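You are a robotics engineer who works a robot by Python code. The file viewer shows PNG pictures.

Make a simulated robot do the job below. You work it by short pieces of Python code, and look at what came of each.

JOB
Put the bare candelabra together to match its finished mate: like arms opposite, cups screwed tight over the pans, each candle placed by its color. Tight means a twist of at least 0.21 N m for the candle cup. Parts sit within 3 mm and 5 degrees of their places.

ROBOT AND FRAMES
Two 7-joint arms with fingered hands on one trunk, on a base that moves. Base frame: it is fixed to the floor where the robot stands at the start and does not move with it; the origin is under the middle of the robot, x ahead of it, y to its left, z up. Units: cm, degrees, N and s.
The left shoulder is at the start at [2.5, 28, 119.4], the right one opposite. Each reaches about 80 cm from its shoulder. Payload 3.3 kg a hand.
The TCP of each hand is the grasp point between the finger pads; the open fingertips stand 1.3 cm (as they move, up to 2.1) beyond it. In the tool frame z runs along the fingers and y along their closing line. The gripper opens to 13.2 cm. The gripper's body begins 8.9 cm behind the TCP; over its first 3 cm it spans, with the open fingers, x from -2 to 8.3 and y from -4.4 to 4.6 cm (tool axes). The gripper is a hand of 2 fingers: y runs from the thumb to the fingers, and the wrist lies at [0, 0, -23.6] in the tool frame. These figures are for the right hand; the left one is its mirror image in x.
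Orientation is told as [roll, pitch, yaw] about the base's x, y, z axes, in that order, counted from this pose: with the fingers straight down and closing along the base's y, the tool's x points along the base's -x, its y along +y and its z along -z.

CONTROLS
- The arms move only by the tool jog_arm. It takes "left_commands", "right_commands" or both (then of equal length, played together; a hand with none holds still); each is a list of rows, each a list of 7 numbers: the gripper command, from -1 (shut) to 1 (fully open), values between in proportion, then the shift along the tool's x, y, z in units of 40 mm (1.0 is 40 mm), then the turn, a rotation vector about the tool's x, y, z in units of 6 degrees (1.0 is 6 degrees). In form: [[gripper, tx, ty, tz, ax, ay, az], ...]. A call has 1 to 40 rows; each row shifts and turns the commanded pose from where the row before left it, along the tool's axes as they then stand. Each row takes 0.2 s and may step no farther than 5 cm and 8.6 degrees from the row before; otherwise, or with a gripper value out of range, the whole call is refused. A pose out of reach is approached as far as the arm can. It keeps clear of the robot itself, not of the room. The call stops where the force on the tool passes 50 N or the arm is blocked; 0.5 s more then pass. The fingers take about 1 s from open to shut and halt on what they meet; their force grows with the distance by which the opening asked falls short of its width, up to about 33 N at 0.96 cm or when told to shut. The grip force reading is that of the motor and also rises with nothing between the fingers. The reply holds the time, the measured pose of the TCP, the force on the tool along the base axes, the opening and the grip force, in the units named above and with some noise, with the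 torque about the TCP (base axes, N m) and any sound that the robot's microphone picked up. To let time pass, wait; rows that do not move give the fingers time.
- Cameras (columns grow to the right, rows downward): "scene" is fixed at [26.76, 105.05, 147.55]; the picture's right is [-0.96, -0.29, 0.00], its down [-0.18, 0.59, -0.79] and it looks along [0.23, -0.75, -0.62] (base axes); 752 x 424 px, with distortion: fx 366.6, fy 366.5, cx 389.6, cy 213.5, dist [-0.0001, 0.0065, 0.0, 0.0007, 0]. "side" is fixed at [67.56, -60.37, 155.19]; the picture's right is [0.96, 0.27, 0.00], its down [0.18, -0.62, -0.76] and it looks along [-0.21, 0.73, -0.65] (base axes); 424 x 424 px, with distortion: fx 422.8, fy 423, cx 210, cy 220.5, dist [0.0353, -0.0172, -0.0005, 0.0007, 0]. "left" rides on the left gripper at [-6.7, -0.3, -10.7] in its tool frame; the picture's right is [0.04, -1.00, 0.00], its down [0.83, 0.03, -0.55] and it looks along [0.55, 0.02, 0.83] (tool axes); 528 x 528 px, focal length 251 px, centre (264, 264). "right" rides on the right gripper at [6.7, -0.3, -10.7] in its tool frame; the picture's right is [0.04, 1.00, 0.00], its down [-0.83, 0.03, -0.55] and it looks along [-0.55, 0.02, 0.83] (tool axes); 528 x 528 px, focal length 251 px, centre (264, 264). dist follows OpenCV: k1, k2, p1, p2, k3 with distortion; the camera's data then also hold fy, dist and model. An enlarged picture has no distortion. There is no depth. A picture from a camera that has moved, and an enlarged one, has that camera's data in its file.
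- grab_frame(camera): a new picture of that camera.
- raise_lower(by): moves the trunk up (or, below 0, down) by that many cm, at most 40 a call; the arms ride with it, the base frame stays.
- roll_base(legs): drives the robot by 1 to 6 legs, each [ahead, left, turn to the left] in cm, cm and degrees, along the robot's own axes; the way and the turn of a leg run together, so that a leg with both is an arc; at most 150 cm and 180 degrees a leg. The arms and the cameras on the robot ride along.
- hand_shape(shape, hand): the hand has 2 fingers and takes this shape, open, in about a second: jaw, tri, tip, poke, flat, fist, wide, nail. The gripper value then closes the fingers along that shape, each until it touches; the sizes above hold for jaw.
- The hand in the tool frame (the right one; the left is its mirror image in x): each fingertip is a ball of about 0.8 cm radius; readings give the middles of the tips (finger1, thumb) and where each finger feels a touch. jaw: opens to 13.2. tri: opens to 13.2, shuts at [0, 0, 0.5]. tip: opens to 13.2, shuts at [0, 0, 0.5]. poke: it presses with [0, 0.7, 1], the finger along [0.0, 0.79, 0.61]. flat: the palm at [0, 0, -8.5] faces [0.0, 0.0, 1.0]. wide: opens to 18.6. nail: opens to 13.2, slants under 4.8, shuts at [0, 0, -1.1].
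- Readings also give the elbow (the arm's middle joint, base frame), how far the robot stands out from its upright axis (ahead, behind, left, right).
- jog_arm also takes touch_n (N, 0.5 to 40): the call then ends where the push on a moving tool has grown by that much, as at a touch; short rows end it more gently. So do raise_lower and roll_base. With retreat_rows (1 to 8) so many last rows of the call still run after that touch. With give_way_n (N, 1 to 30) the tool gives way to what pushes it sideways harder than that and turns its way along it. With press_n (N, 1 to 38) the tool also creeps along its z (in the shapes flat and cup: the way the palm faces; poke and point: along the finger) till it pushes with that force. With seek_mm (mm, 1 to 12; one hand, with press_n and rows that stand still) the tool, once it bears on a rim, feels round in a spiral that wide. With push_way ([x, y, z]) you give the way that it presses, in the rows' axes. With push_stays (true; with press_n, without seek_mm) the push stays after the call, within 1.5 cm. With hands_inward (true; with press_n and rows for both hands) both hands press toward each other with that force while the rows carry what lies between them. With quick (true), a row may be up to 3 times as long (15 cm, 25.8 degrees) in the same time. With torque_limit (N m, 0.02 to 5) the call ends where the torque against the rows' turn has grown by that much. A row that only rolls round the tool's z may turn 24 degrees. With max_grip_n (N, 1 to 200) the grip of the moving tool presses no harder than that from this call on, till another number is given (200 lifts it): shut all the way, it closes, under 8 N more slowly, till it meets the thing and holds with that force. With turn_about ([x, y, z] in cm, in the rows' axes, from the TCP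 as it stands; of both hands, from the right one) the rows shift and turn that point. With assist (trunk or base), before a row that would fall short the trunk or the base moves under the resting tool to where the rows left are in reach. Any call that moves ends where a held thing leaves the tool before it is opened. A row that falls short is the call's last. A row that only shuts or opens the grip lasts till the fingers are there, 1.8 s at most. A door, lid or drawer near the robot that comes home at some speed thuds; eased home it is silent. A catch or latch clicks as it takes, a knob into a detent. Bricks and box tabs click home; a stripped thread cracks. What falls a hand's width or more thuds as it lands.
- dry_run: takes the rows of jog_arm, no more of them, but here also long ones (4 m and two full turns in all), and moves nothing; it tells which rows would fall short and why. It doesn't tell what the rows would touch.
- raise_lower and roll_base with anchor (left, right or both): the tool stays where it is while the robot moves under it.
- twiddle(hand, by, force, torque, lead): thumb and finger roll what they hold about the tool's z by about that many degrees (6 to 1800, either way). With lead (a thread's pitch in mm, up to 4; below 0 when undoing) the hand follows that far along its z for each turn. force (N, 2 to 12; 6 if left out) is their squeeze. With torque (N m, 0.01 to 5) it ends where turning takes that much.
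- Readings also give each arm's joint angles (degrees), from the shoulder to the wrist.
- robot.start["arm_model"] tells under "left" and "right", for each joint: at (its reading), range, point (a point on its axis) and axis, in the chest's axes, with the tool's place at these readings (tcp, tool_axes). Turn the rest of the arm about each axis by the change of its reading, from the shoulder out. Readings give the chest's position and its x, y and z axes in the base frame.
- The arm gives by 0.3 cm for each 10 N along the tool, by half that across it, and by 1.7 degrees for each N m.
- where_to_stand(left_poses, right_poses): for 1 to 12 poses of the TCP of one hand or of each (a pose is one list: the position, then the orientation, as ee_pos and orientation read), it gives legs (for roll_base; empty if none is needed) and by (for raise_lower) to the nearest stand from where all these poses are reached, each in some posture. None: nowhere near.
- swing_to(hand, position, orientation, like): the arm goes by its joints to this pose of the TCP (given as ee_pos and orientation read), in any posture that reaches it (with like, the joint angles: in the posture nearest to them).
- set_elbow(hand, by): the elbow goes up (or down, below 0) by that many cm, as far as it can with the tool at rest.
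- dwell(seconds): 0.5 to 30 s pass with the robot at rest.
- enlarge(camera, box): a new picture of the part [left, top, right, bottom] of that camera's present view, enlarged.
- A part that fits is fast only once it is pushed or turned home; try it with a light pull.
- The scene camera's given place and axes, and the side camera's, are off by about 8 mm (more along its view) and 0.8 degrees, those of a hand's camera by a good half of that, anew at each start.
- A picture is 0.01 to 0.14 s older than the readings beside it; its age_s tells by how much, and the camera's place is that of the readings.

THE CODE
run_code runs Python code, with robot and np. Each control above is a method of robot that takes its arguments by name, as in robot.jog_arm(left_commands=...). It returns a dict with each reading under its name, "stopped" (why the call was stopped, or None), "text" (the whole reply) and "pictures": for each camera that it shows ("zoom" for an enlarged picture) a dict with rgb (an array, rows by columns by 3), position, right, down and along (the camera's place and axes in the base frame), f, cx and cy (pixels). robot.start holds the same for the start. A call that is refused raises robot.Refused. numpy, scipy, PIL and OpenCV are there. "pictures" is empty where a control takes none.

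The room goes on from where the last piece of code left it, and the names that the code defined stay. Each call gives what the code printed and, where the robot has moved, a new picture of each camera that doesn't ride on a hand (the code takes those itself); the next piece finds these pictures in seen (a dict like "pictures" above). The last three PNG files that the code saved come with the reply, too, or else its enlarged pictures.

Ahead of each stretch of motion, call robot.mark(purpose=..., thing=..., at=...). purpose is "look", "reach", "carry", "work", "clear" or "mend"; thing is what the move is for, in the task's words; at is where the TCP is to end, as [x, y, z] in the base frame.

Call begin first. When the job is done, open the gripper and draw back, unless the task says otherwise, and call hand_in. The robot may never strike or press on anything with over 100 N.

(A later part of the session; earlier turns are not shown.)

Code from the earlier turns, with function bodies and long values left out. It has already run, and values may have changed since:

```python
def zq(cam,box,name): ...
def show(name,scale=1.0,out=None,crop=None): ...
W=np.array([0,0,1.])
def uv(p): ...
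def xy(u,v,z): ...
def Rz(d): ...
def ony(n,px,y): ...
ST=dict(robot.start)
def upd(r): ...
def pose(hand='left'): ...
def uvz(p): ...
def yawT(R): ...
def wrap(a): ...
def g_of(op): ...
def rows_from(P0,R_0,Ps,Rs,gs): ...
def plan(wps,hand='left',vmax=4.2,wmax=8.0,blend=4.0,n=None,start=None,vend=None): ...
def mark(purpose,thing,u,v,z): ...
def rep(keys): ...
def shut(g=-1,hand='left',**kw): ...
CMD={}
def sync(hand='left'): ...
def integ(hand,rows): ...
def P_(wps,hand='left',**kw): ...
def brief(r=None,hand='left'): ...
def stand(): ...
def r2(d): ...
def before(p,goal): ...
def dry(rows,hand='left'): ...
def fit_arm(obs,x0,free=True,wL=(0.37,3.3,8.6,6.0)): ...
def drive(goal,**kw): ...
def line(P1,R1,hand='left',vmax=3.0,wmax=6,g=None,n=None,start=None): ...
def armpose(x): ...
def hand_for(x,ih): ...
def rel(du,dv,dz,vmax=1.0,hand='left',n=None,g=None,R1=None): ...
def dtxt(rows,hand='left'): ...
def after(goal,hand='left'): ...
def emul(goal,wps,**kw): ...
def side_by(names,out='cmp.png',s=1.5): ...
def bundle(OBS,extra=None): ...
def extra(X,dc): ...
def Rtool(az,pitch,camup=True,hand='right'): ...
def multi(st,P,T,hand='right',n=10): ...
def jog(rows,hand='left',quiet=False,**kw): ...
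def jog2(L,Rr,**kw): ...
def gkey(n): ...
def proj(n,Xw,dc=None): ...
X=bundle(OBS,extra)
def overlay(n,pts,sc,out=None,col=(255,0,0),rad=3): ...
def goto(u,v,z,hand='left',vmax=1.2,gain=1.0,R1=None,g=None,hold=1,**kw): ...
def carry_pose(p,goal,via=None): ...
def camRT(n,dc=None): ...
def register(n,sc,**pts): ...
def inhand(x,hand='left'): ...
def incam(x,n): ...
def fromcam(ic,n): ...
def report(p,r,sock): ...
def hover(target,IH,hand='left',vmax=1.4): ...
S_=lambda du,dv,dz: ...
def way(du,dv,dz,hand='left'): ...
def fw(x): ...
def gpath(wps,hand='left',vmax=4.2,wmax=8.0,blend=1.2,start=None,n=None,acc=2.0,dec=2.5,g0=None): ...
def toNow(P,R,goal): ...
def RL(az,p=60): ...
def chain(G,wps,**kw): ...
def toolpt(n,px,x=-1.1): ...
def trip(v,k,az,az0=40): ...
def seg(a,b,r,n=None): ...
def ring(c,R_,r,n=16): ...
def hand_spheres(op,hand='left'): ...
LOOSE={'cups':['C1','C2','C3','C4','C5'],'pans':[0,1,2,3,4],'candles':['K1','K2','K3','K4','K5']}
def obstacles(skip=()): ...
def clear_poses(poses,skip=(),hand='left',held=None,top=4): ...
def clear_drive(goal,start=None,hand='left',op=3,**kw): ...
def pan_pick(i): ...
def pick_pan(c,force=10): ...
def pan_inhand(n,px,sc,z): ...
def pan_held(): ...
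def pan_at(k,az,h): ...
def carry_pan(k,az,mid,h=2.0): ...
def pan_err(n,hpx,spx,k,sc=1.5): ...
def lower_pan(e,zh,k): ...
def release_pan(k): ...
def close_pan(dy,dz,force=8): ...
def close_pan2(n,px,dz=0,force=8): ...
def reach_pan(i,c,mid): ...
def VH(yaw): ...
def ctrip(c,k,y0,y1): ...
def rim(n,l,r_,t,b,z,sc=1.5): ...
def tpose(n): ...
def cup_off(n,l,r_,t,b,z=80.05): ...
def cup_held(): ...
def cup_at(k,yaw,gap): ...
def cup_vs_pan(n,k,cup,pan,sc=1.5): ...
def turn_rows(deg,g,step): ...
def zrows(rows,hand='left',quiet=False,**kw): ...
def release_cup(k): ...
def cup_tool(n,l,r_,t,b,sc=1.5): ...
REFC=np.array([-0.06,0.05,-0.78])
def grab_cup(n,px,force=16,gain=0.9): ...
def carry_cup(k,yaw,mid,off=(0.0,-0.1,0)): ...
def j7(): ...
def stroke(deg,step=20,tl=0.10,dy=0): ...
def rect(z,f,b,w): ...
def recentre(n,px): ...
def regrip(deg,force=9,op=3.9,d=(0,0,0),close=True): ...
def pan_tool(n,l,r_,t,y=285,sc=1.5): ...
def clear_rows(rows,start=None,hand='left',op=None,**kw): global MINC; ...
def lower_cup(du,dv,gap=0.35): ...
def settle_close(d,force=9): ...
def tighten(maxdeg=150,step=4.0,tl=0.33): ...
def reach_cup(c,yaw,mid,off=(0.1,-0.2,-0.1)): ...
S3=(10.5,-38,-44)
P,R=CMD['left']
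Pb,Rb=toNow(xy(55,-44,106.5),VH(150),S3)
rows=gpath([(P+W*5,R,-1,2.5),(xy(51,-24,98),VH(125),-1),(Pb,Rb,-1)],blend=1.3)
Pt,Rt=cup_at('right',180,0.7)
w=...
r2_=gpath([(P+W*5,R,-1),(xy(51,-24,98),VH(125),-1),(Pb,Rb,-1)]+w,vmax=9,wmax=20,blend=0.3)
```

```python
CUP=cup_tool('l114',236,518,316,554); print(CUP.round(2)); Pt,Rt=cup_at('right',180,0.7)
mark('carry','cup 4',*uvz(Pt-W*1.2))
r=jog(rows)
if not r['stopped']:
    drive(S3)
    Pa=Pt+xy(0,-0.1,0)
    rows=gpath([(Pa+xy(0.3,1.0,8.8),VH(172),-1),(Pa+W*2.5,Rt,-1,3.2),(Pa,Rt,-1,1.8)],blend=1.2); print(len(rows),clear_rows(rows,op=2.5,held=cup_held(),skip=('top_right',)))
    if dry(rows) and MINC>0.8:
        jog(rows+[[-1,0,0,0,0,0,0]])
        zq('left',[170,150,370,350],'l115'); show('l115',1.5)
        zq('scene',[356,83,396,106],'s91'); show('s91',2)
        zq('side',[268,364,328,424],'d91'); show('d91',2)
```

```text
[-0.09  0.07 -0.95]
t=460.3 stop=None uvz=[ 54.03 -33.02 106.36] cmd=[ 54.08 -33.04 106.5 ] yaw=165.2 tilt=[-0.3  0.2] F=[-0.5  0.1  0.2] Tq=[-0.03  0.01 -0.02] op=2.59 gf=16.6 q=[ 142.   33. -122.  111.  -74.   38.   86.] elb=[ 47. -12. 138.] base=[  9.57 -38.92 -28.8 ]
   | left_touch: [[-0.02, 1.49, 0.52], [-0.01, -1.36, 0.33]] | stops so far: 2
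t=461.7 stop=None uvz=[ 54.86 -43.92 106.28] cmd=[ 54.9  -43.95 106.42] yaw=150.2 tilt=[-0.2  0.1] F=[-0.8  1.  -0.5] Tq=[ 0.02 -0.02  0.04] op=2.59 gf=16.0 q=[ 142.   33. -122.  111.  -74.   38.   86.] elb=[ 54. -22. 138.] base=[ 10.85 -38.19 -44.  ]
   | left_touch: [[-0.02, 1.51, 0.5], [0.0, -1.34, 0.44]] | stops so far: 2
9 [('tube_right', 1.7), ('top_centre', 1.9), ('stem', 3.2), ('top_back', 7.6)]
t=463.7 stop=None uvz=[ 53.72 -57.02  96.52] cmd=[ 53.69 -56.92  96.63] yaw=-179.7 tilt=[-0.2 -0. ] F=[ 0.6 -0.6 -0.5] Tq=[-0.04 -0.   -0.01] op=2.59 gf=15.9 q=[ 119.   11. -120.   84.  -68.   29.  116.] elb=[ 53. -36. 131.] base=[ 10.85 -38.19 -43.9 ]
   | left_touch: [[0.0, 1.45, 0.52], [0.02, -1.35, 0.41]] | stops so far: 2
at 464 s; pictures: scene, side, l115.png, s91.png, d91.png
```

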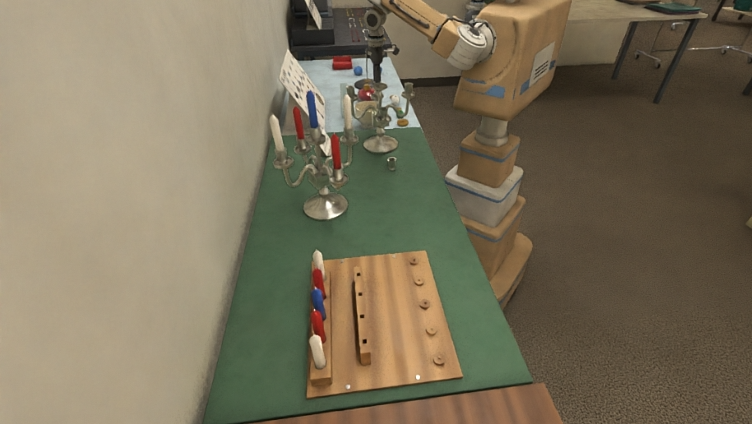

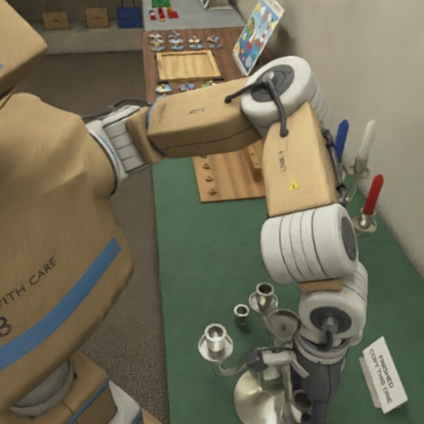

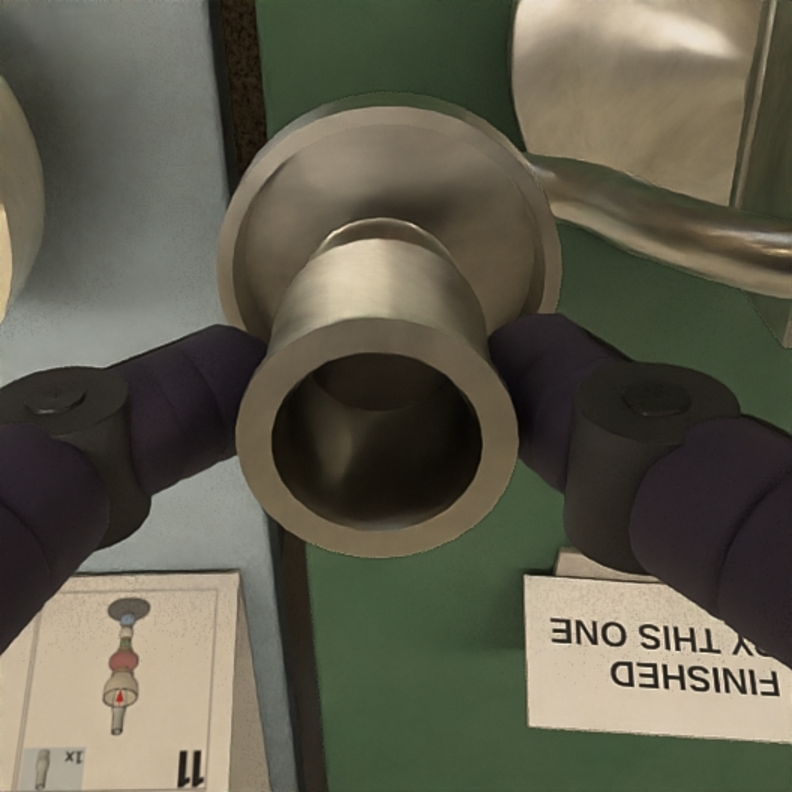

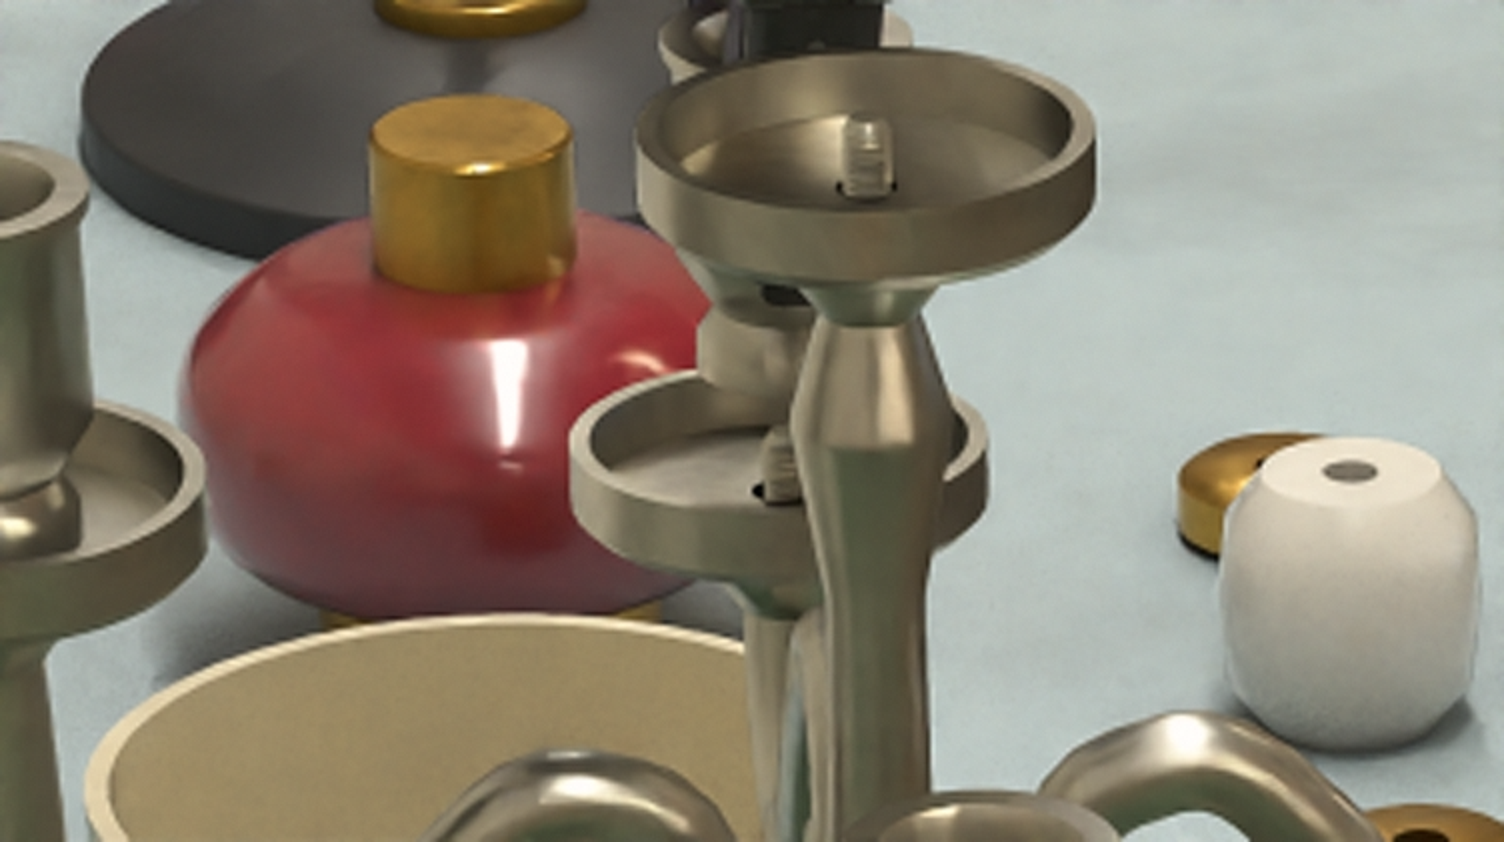

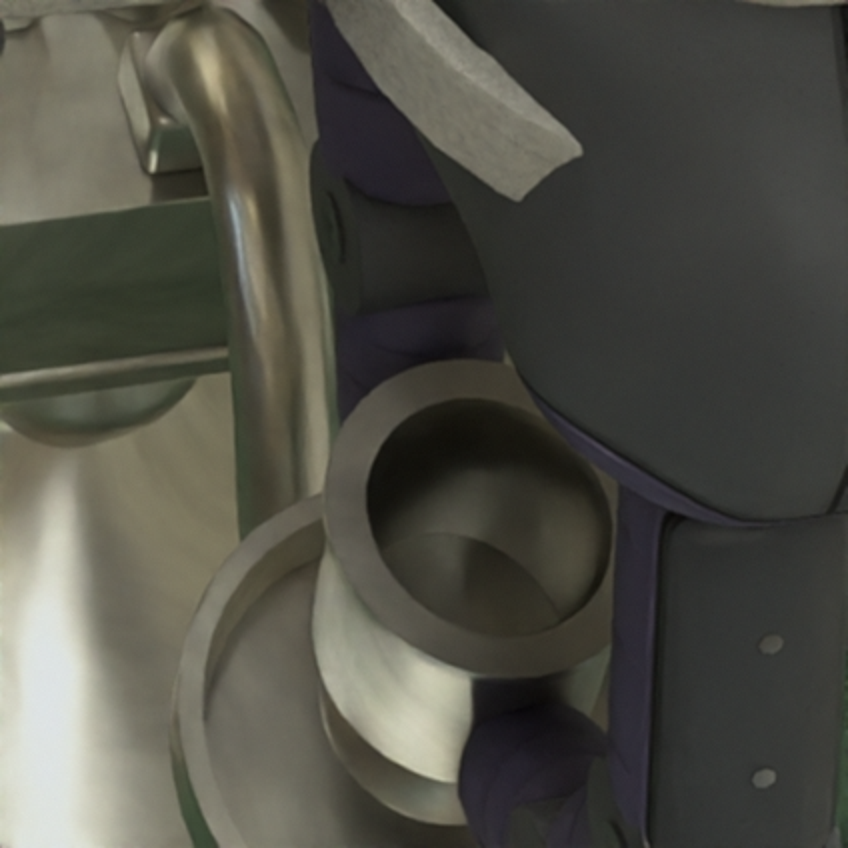

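```python
e=cup_vs_pan('l115','right',(237,520,318,558),[(217,262),(562,256),(389,107)])
jog(rel(0.07,0.13,-0.55,n=2)+[[-1,0,0,0,0,0,0]])
zq('left',[170,150,370,350],'l116'); show('l116',1.5)
zq('scene',[356,83,396,106],'s92'); show('s92',2)
```

```text
rim centre [ 53.69 -57.2   97.55] dia 3.23 3.27
cup in tool [-0.04  0.06 -0.95] pan dia 5.44 pan centre [ 53.92 -57.01  92.36] foot [ 53.7 -57.2  93.3] pan-foot [ 0.22  0.19 -0.  ] gap 0.67
t=464.7 stop=None uvz=[ 53.66 -56.86  96.06] cmd=[ 53.76 -56.79  96.08] yaw=-179.7 tilt=[-0.3 -0. ] F=[-0.7  0.6 -0.7] Tq=[ 0.01 -0.02 -0.04] op=2.59 gf=16.5 q=[ 118.   11. -120.   85.  -68.   28.  117.] elb=[ 53. -36. 131.] base=[ 10.85 -38.19 -43.9 ]
   | left_touch: [[-0.07, 1.51, 0.47], [-0.06, -1.43, 0.41]] | stops so far: 2
at 465 s; pictures: scene, side, l116.png, s92.png
```

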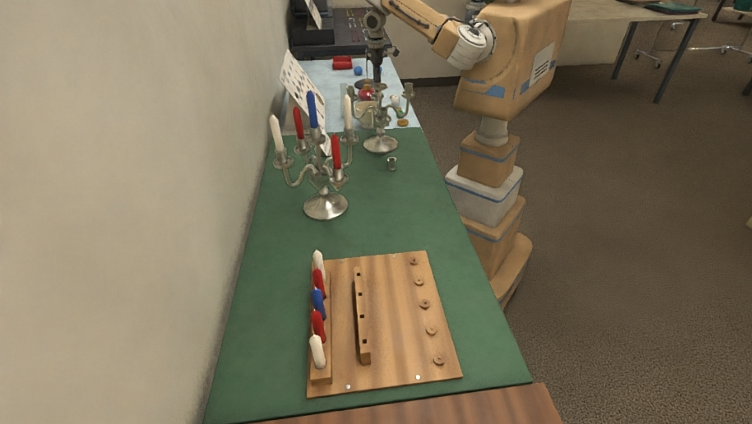

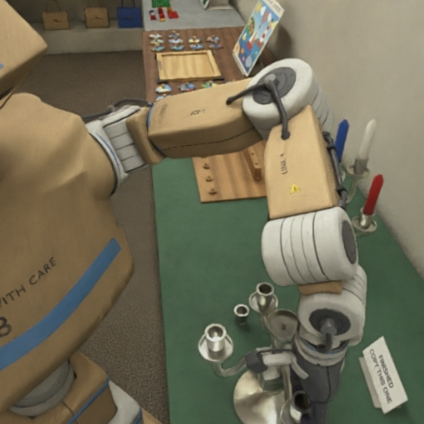

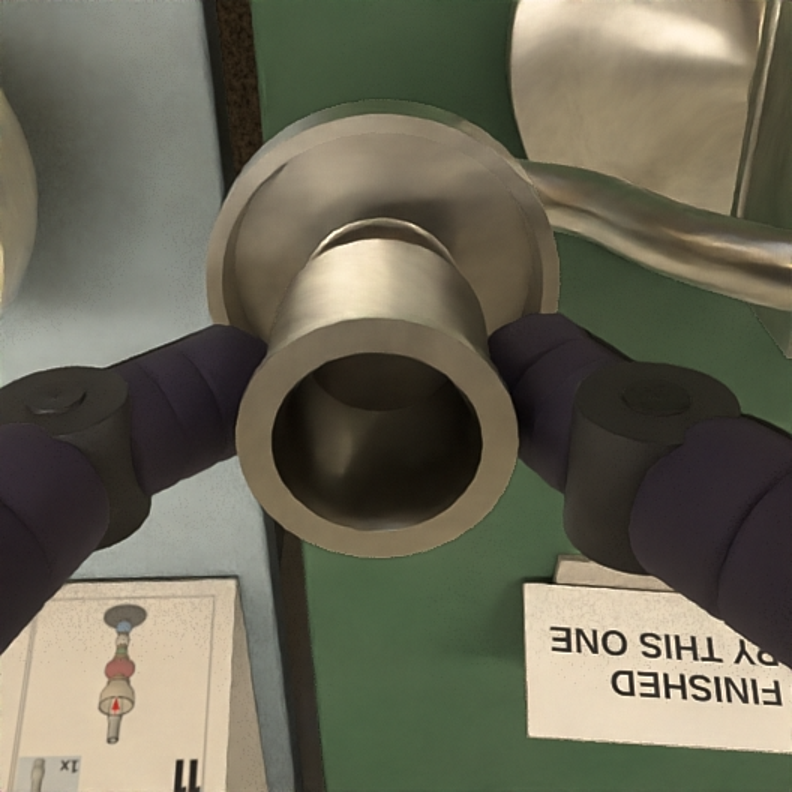

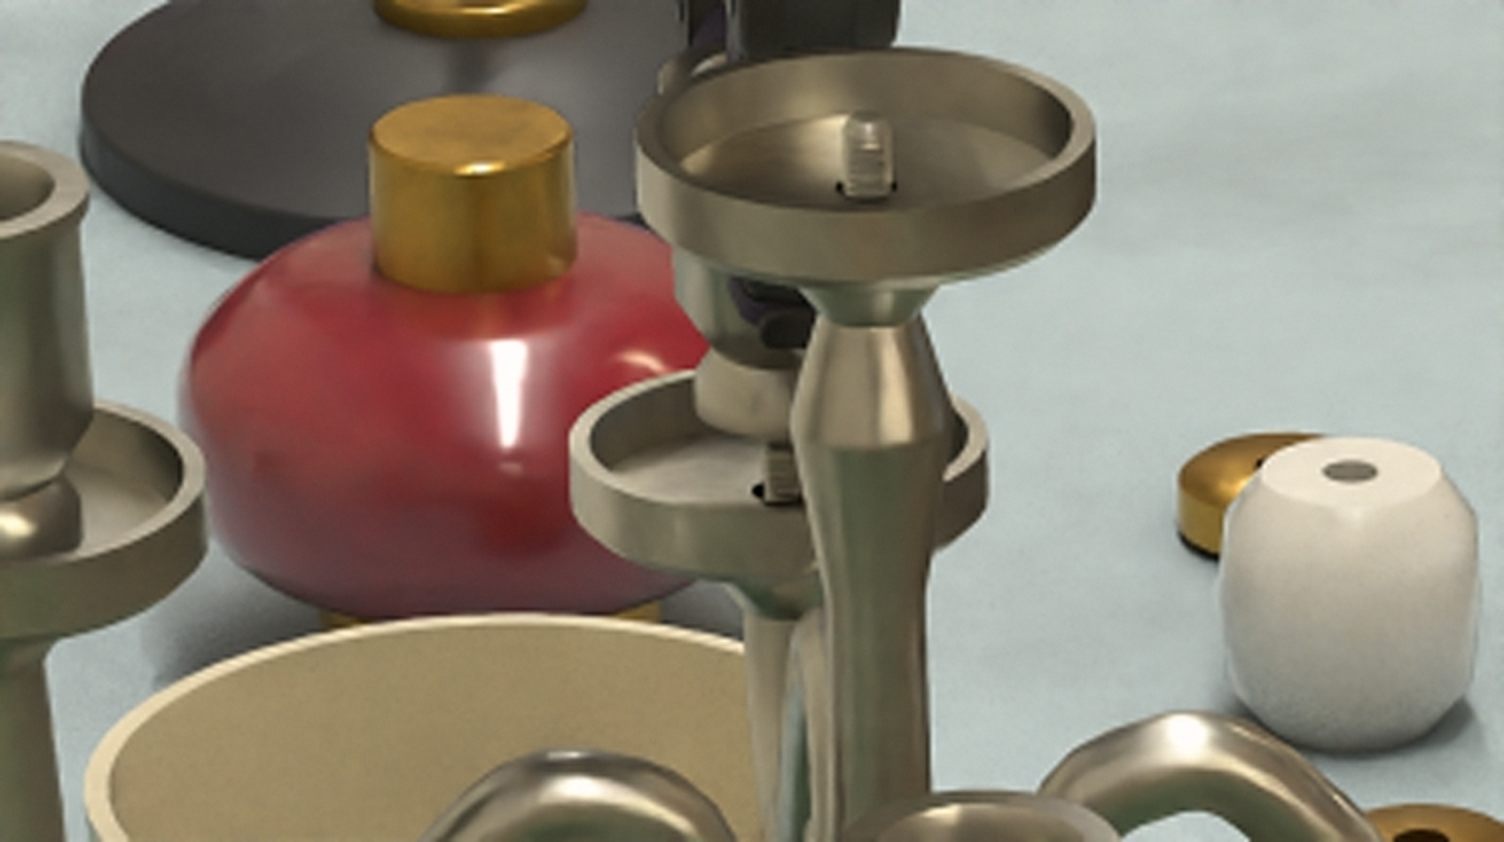

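```python
mark('work','cup 4 onto the right stud',53.7,-56.8,95.1)
lower_cup(0.03,0.05,gap=0.33)
zq('left',[170,150,370,350],'l117'); show('l117',1.5)
zq('scene',[356,83,396,106],'s93'); show('s93',2)
```

```text
t=466.5 stop=stopped in row 7 (left hand): the force on the tool changed by as much as was asked; the commanded pose now lies on the row's line, as far along as the tool got uvz=[ 53.75 -56.94  95.18] cmd=[ 53.79 -56.74  95.18] yaw=-179.7 tilt=[-0.2 -0. ] F=[0.2 2.3 1. ] Tq=[ 0.01 -0.02 -0.01] op=2.59 gf=16.5 q=[ 117.   11. -120.   85.  -68.   27.  117.] elb=[ 53. -36. 131.] base=[ 10.85 -38.19 -43.9 ]
   | left_touch: [[-0.04, 1.47, 0.5], [0.06, -1.55, 0.39]] | stops so far: 2 | stopped in row 7 (left hand): the force on the tool changed by as much as was asked; the commanded pose now lies on the row's line, as far along as the tool got
sank 0.88
at 467 s; pictures: scene, side, l117.png, s93.png
```

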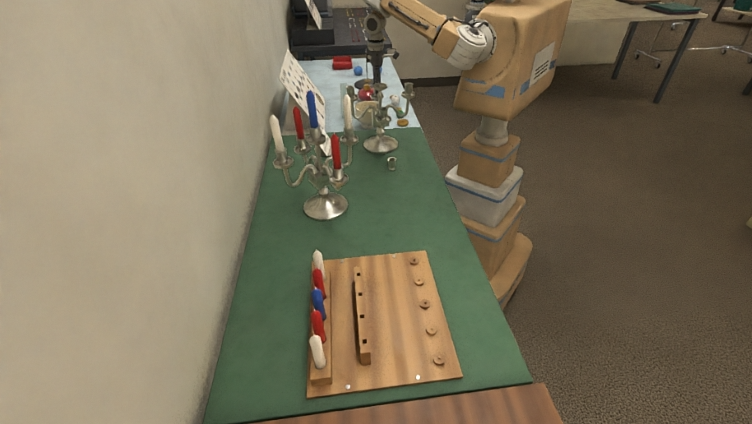

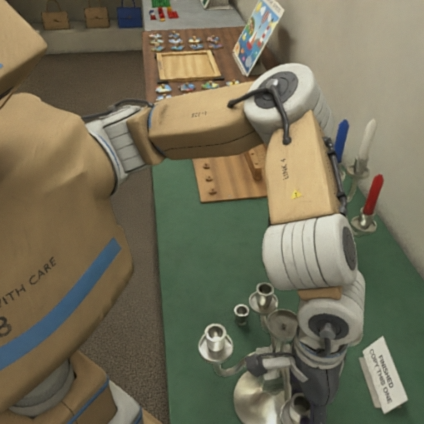

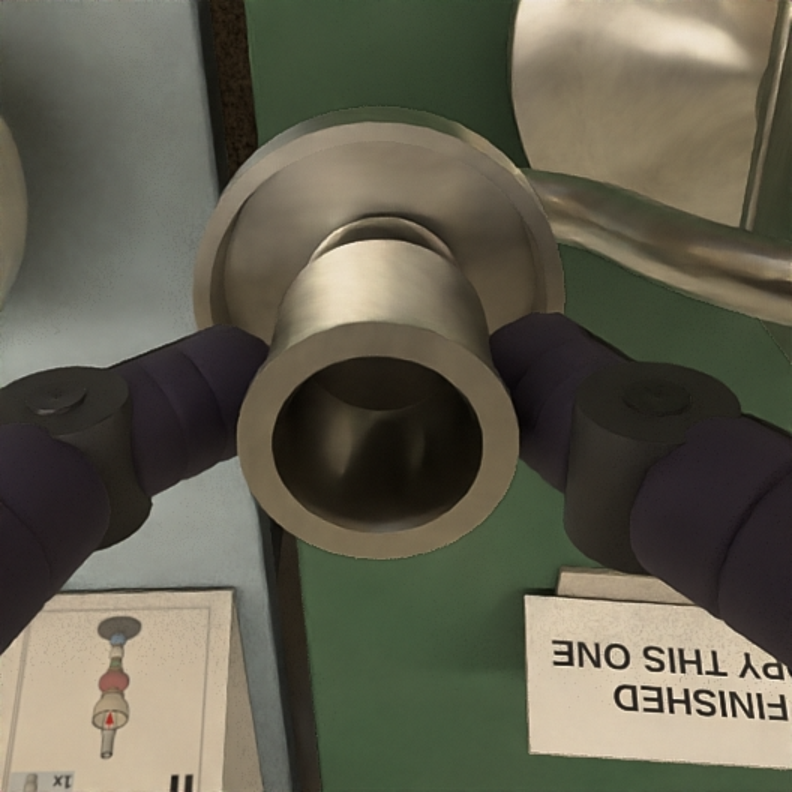

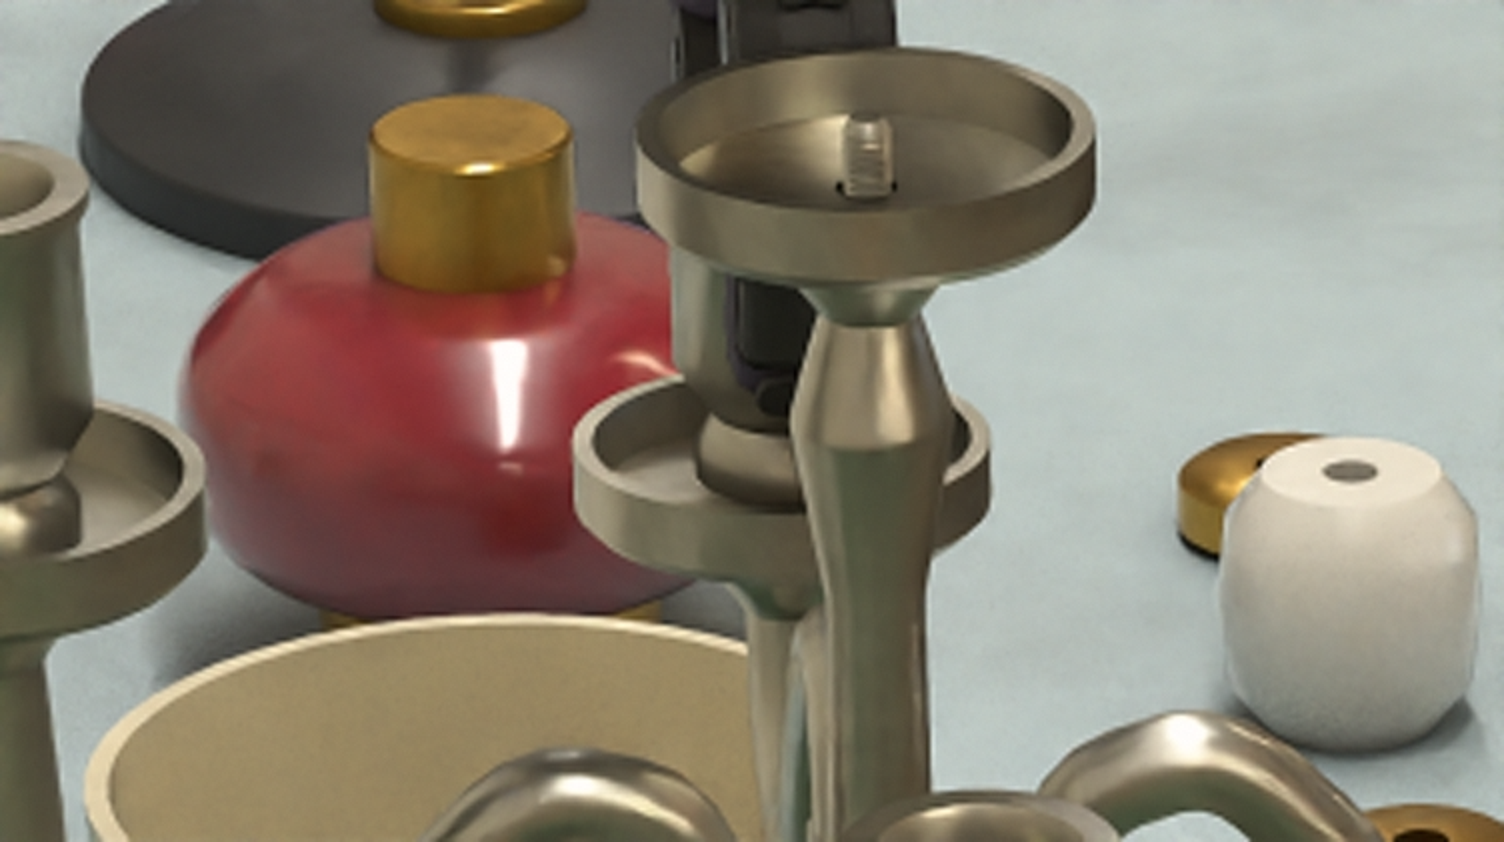

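```python
import inspect
TOT=[0]; mark('work','candle cup',*uvz(CMD['left'][0]))
print(ST['left_joint angles'])
r=stroke(270)
print(ST['left_joint angles'])
```

```text
[117.2, 11.2, -119.9, 84.6, -67.7, 27.1, 116.6]
turned 253.3
t=470.1 stop=None uvz=[ 53.78 -56.76  95.24] cmd=[ 53.79 -56.74  95.24] yaw=-89.9 tilt=[-0.2 -0. ] F=[0.  2.5 1.5] Tq=[0.04 0.   0.05] op=2.5 gf=9.3 q=[ 131.    1. -148.   91.  -33.   38. -137.] elb=[ 49. -37. 136.] base=[ 10.85 -38.19 -43.9 ]
   | left_touch: [[-0.07, 1.36, 0.52], [-0.02, -1.56, 0.48]] | stops so far: 2
total 270
[130.6, 1.3, -147.7, 91.2, -32.6, 37.9, -136.7]
at 470 s; pictures: scene, side
```

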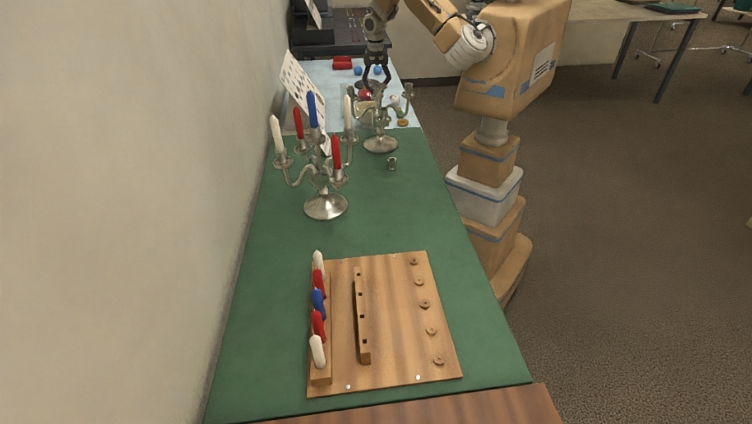

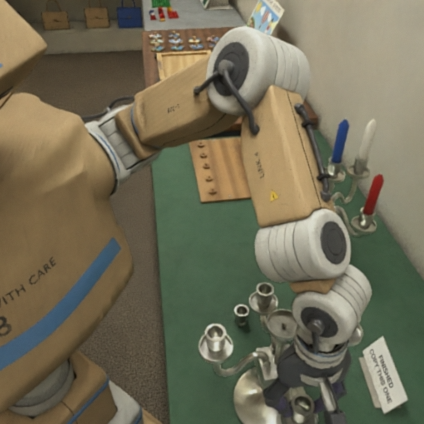

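```python
r=regrip(300,close=False)
print(ST['left_joint angles'])
zq('left',[170,150,370,350],'l1'); show('l1',1.5)
zq('scene',[356,83,396,106],'s1'); show('s1',2)
```

```text
t=474.7 stop=None uvz=[ 53.78 -57.06  95.11] cmd=[ 53.79 -56.74  95.24] yaw=-149.5 tilt=[0. 0.] F=[0.  1.1 1.1] Tq=[-0.01 -0.04  0.03] op=3.91 gf=0.0 q=[ 114.   12. -115.   83.  -73.   24.  144.] elb=[ 54. -36. 130.] base=[ 10.85 -38.19 -43.9 ]
   | stops so far: 2
[114.0, 12.0, -114.8, 82.8, -72.9, 24.1, 144.2]
at 475 s; pictures: scene, side, l1.png, s1.png
```

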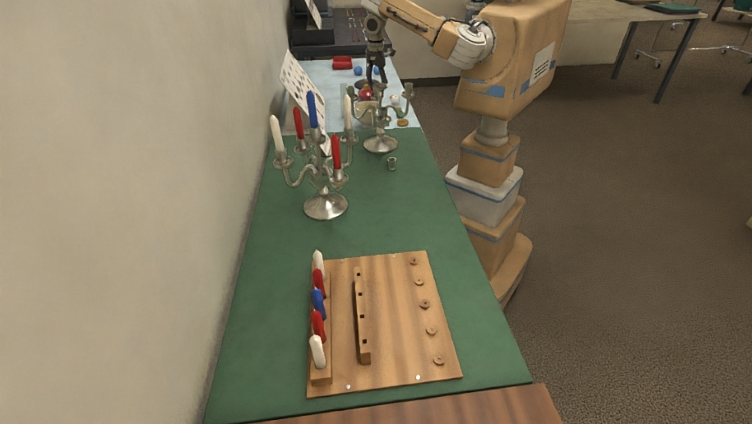

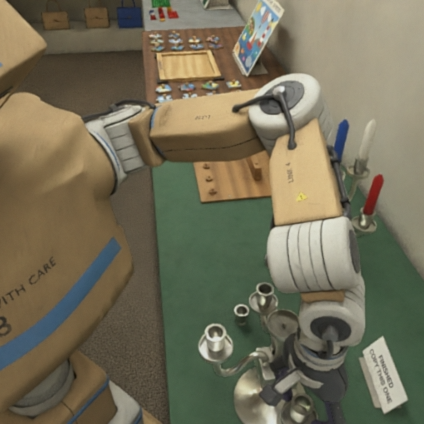

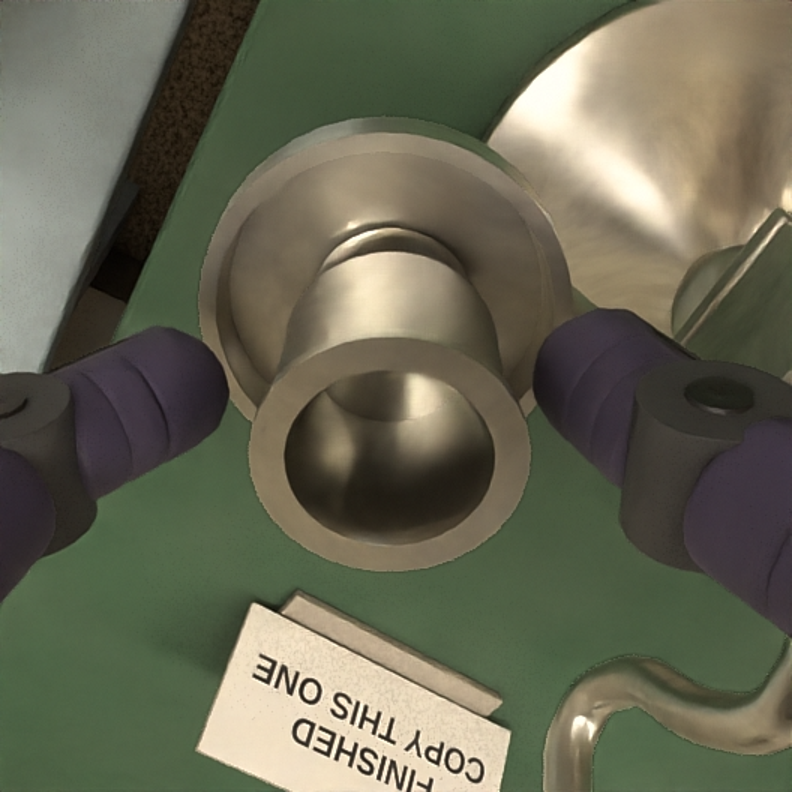

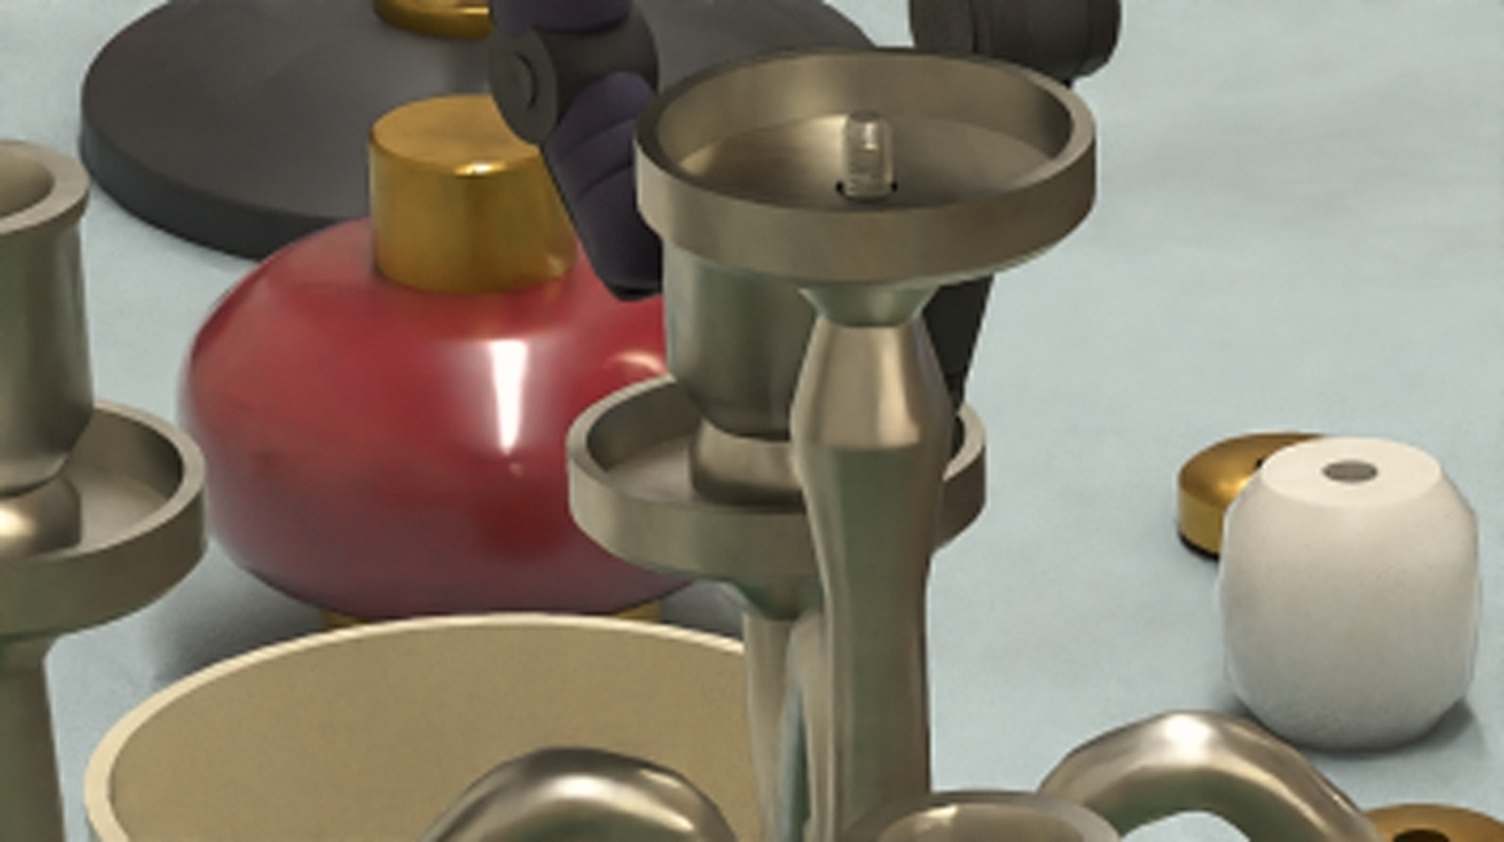

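```python
e=cup_tool('l1',248,530,337,571)-REFC; P,R=CMD['left']; print(e.round(2), uvz(R@e).round(2) if True else 0, uvz(P+R@e)-uvz(P))
print(rim('l1',248,530,337,571,96.3))
```

```text
[ 0.17 -0.11 -0.28] [0.09 0.18 0.28] [0.09 0.18 0.28]
rim centre [ 53.78 -57.08  96.3 ] dia 3.16 3.17
[ 72.45 -30.02  96.3 ]
at 475 s; pictures: none, as the robot has not moved
```

```python
settle_close((0.05,0.14,0.08)); brief(jog([[-1,0,0,0,0,0,0]],quiet=True),'left') if False else None
r=stroke(305)
print(ST['left_joint angles'])
```

```text
turned 286.0
t=480.1 stop=None uvz=[ 53.78 -56.71  94.95] cmd=[ 53.84 -56.6   95.18] yaw=-94.8 tilt=[-0.3  0.1] F=[-0.8  0.4  2.1] Tq=[-0.05 -0.03  0.04] op=2.6 gf=8.8 q=[ 130.    2. -148.   91.  -33.   37. -142.] elb=[ 49. -37. 136.] base=[ 10.85 -38.19 -43.9 ]
   | left_touch: [[-0.02, 1.37, 0.4], [0.06, -1.4, 0.4]] | stops so far: 2
total 575
[130.1, 1.7, -147.5, 91.3, -32.8, 37.2, -141.8]
at 480 s; pictures: scene, side
```

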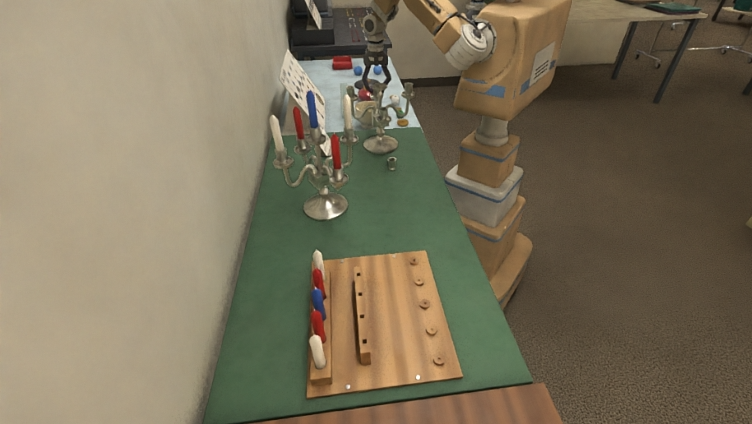

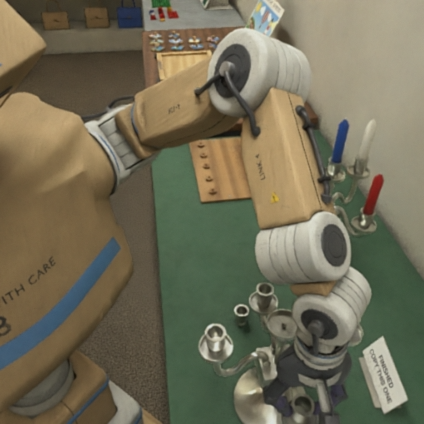

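```python
r=regrip(314,d=(0,0,0.08))
r=stroke(318)
print(ST['left_joint angles'])
```

```text
t=486.0 stop=None uvz=[ 53.9  -56.84  94.84] cmd=[ 53.84 -56.6   95.26] yaw=-141.1 tilt=[0.1 0.1] F=[ 0.5  2.  -0.5] Tq=[0.02 0.   0.02] op=2.64 gf=8.5 q=[ 114.   12. -115.   83.  -73.   24.  153.] elb=[ 54. -36. 129.] base=[ 10.85 -38.19 -43.9 ]
   | left_touch: [[-0.21, 1.46, 0.41], [-0.19, -1.5, 0.55]] | stops so far: 2
turned 298.5
t=489.9 stop=None uvz=[ 53.88 -56.75  94.76] cmd=[ 53.84 -56.6   95.18] yaw=-98.8 tilt=[-0.2  0.2] F=[-1.5  2.5  1.6] Tq=[0.02 0.05 0.02] op=2.54 gf=8.9 q=[ 130.    2. -148.   91.  -33.   37. -146.] elb=[ 49. -37. 136.] base=[ 10.85 -38.19 -43.9 ]
   | left_touch: [[-0.11, 1.63, 0.44], [-0.09, -1.43, 0.52]] | stops so far: 2
total 893
[130.0, 1.7, -147.6, 91.3, -32.7, 37.3, -145.9]
at 490 s; pictures: scene, side
```

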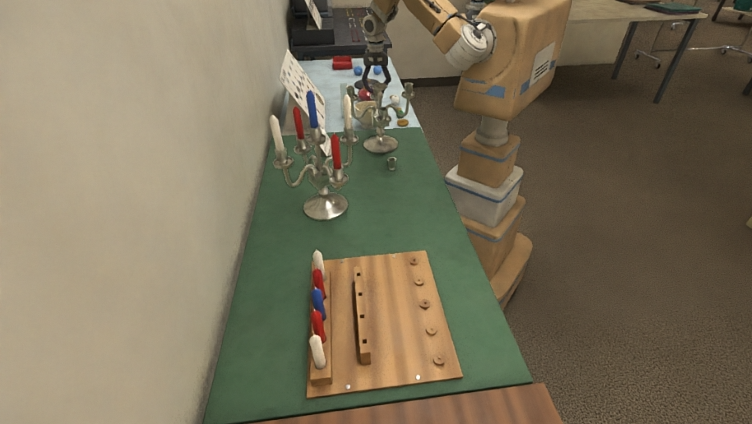

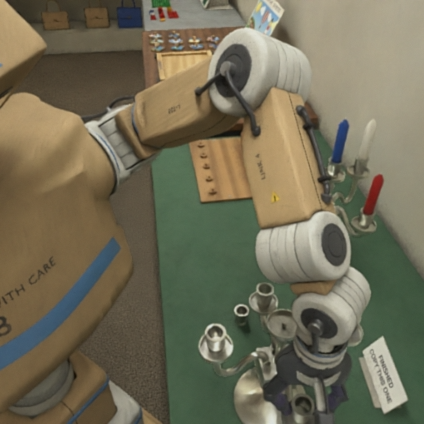

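```python
r=regrip(316,d=(0,0.03,0.12))
r=stroke(165)
if not r['stopped']:
    r=tighten(150,step=3.5)
    print(r['text'][:900])
print(ST['left_joint angles'])
```

```text
t=495.8 stop=None uvz=[ 53.79 -56.81  94.9 ] cmd=[ 53.84 -56.57  95.3 ] yaw=-142.7 tilt=[0. 0.] F=[ 0.6 -0.6 -0.2] Tq=[-0.04  0.01 -0.01] op=2.43 gf=8.7 q=[ 114.   12. -114.   83.  -73.   23.  151.] elb=[ 54. -36. 130.] base=[ 10.85 -38.19 -43.9 ]
   | left_touch: [[0.01, 1.46, 0.48], [0.04, -1.4, 0.55]] | stops so far: 2
turned 153.6
t=498.3 stop=None uvz=[ 53.78 -56.8   94.86] cmd=[ 53.84 -56.57  95.26] yaw=51.9 tilt=[-0.1  0.3] F=[-1.  -3.4  0.8] Tq=[-0.    0.02  0.03] op=2.6 gf=8.9 q=[ 125.    6. -136.   89.  -48.   34.   -3.] elb=[ 51. -36. 134.] base=[ 10.85 -38.19 -43.9 ]
   | left_touch: [[0.06, 1.37, 0.45], [-0.01, -1.43, 0.4]] | stops so far: 2
total 1058
turned 100.2
t=505.2 stop=stopped in row 21 (left hand): the torque grew by the amount asked; the commanded pose is now the measured one uvz=[ 53.81 -56.76  94.71] cmd=[ 53.84 -56.57  95.11] yaw=-43.6 tilt=[-0.1  0.2] F=[-3.  -1.4 -0.1] Tq=[-0.   -0.01  0.32] op=2.47 gf=24.8 q=[ 121.    9. -129.   87.  -58.   31. -103.] elb=[ 53. -36. 132.] base=[ 10.85 -38.19 -43.9 ]
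   | left_touch: [[-0.07, 1.42, 0.53], [0.11, -1.49, 0.37]] | stops so far: 2 | stopped in row 21 (left hand): the torque grew by the amount asked; the commanded pose is now the measured one
turned 95 total 1153
t: 505.2
left_ee_pos: [72.35, -29.71, 94.71]
left_orientation: [-0.2, 0.1, -19.4]
left_force: [-2.2, -2.5, -0.1]
left_wrist_torque: [0.0, -0.01, 0.32]
left_opening: 2.47
left_gripper_force: 24.8
left_shape: jaw
left_fingertips: [[0.04, 1.91, 0.57], [0.03, -2.0, 0.28]]
left_touch: [[-0.07, 1.42, 0.53], [0.11, -1.49, 0.37]]
left_joint angles: [121.1, 9.2, -128.6, 87.1, -57.8, 30.7, -102.8]
left_elbow: [62.77, -11.38, 132.14]
right_ee_pos: [41.27, -70.89, 102.74]
right_orientation: [0.2, 0.0, -58.4]
right_force: [-0.1, 0.3, 0.3]
right_wrist_torque: [-0.01, -0.01, 0.01]
right_opening: 3.8
right_gripper_force: 0.0
right_shape: jaw
right_fingertips: [[-0.02, 2.61, 0.54], [0.05, -2.69, 0.37]]
right_joint angles: [145.9, 51.4, -122.3, 133.2, -77.4, 31.3, 114.5]
right_elbow: [23.05, -82.23, 134.8]
left joints allow a turn about the tool's z of: [80.0, -280.0]
trunk travel left (down, up): [-47.5,
[121.1, 9.2, -128.6, 87.1, -57.8, 30.7, -102.8]
at 505 s; pictures: scene, side
```

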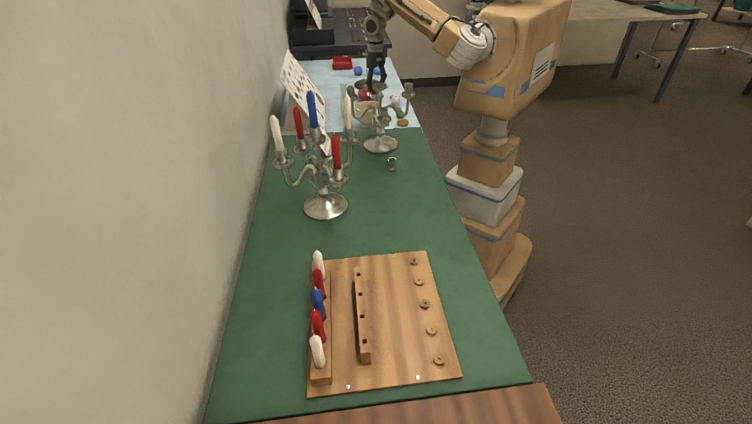

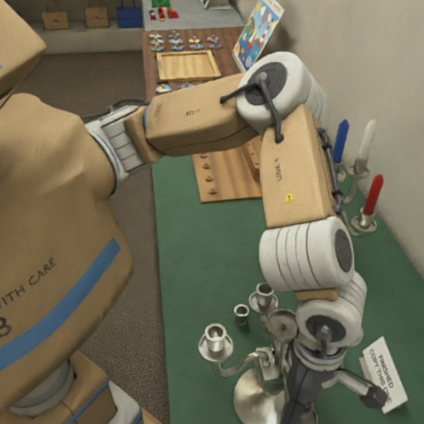

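```python
release_cup('right'); brief(robot.dwell(seconds=0.5),'left') if False else None
print(uvz(CMD['left'][0]), yawT(CMD['left'][1]), uvz(X['C5']))
```

```text
[ 53.84 -56.72  94.7 ] -44.1 [ 51.6  -27.75  80.05]
at 507 s; pictures: scene, side
```

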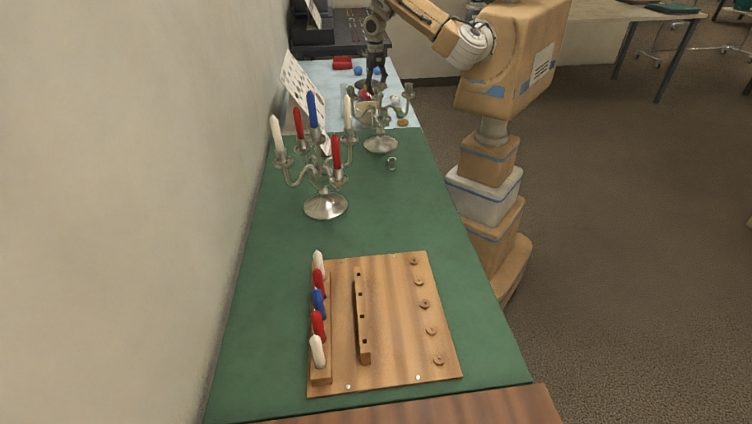

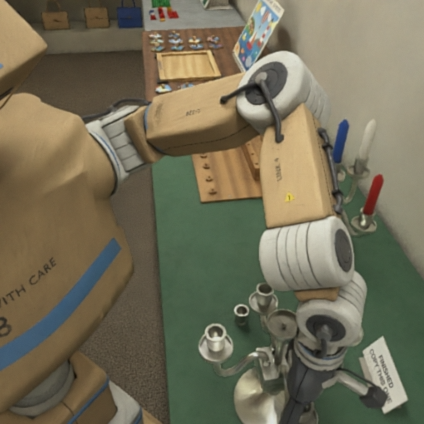

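```python
for yaw in (70,100,120):
    for mid in ([(53.8,-56.0,103.5,-30),(53,-46,105,10),(52,-34,103.5,50),(51.6,-27.5,98,yaw)],):
        rows,Pt=reach_cup('C5',yaw,mid); print(yaw,dtxt(rows))
print(stand())
```

```text
25 [('top_right', 0.5), ('C5', 0.8), ('top_left', 1.3), ('top_centre', 2.6)]
70 left hand would fall short: row 17, 18, 19, 20 (row 17: joint 4 at its end (1 is at the shoulder); short by 2.1 cm and 5.0 degrees; another posture of the arm reaches the last pose; with assist the robot looks for a place from which the rows are in reach)
29 [('top_right', 0.5), ('C5', 0.9), ('top_left', 1.3), ('top_centre', 2.6)]
100 left hand would fall short: row 19, 20, 21, 22, 23, 24, 25 (row 19: joint 3, 4 at its end (1 is at the shoulder); short by 0.7 cm and 4.0 degrees; another posture of the arm reaches the last pose; with assist the robot looks for a place from which the rows are in reach)
31 [('top_right', 0.5), ('C5', 1.0), ('top_left', 1.3), ('top_centre', 2.6)]
120 left hand would fall short: row 20, 21, 22, 23, 24, 25, 26, 27 (row 20: joint 3, 4 at its end (1 is at the shoulder); short by 0.5 cm and 4.0 degrees; another posture of the arm reaches the last pose; with assist the robot looks for a place from which the rows are in reach)
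[ 10.85 -38.19 -43.9 ]
at 507 s; pictures: scene, side
```

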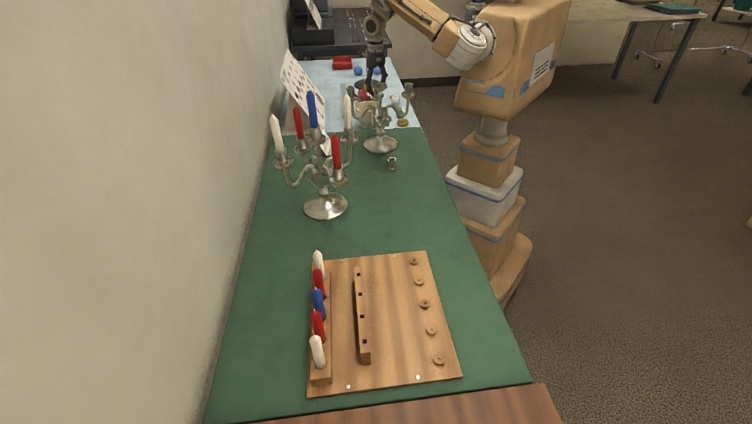

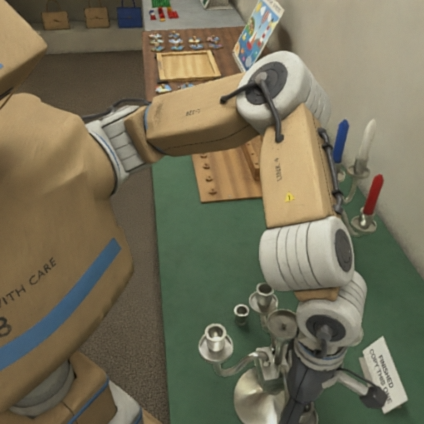

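```python
P,R=CMD['left']; g=g_of(5.0)
lift=gpath([(P+W*0.5,R,g_of(4.2),1.0),(P+W*3.5,R,g,2.5),(xy(53.4,-55,105),VH(-10),g)],blend=1.3)
print(len(lift),clear_rows(lift),dtxt(lift))
G=np.array([9.7,-39.7,-28.5])
print(clear_drive(G,start=(xy(53.4,-55,105),VH(-10)),op=5))
s=stand(); Rr=Rz(G[2]-s[2]); Pa=Rr@(xy(53.4,-55,105)-xy(s[0],s[1],0))+xy(G[0],G[1],0); print(uvz(Pa))
# emulate from G: chain uses after(G) as the start
p=uvz(X['C5'])
def em(G,wps):
    return chain(G,wps)
wps=[(Pa,Rr@VH(-10),g),(xy(52,-31,104),VH(55),g),(xy(51.6,-27.3,98),VH(90),g),(xy(51.6,-27.6,86),VH(90),g),(xy(51.7,-27.9,79.3),VH(90),g),(xy(51.6,-27.3,90),VH(90),g),(xy(51.6,-27.3,103),VH(120),g),(xy(52.5,-36,107),VH(160),g),(xy(53.5,-46.2,104.3),VH(200),g)]
print(chain(G,wps))
```

```text
9 [('top_right', 0.4), ('tube_right', 3.2), ('top_centre', 3.3), ('stem', 5.4)] every row is in reach
[('top_centre', 3.3), ('stem', 4.6), ('top_right', 7.5), ('top_back', 8.1)]
[ 55.19 -44.6  105.  ]
(14, 'every row is in reach')
at 507 s; pictures: scene, side
```

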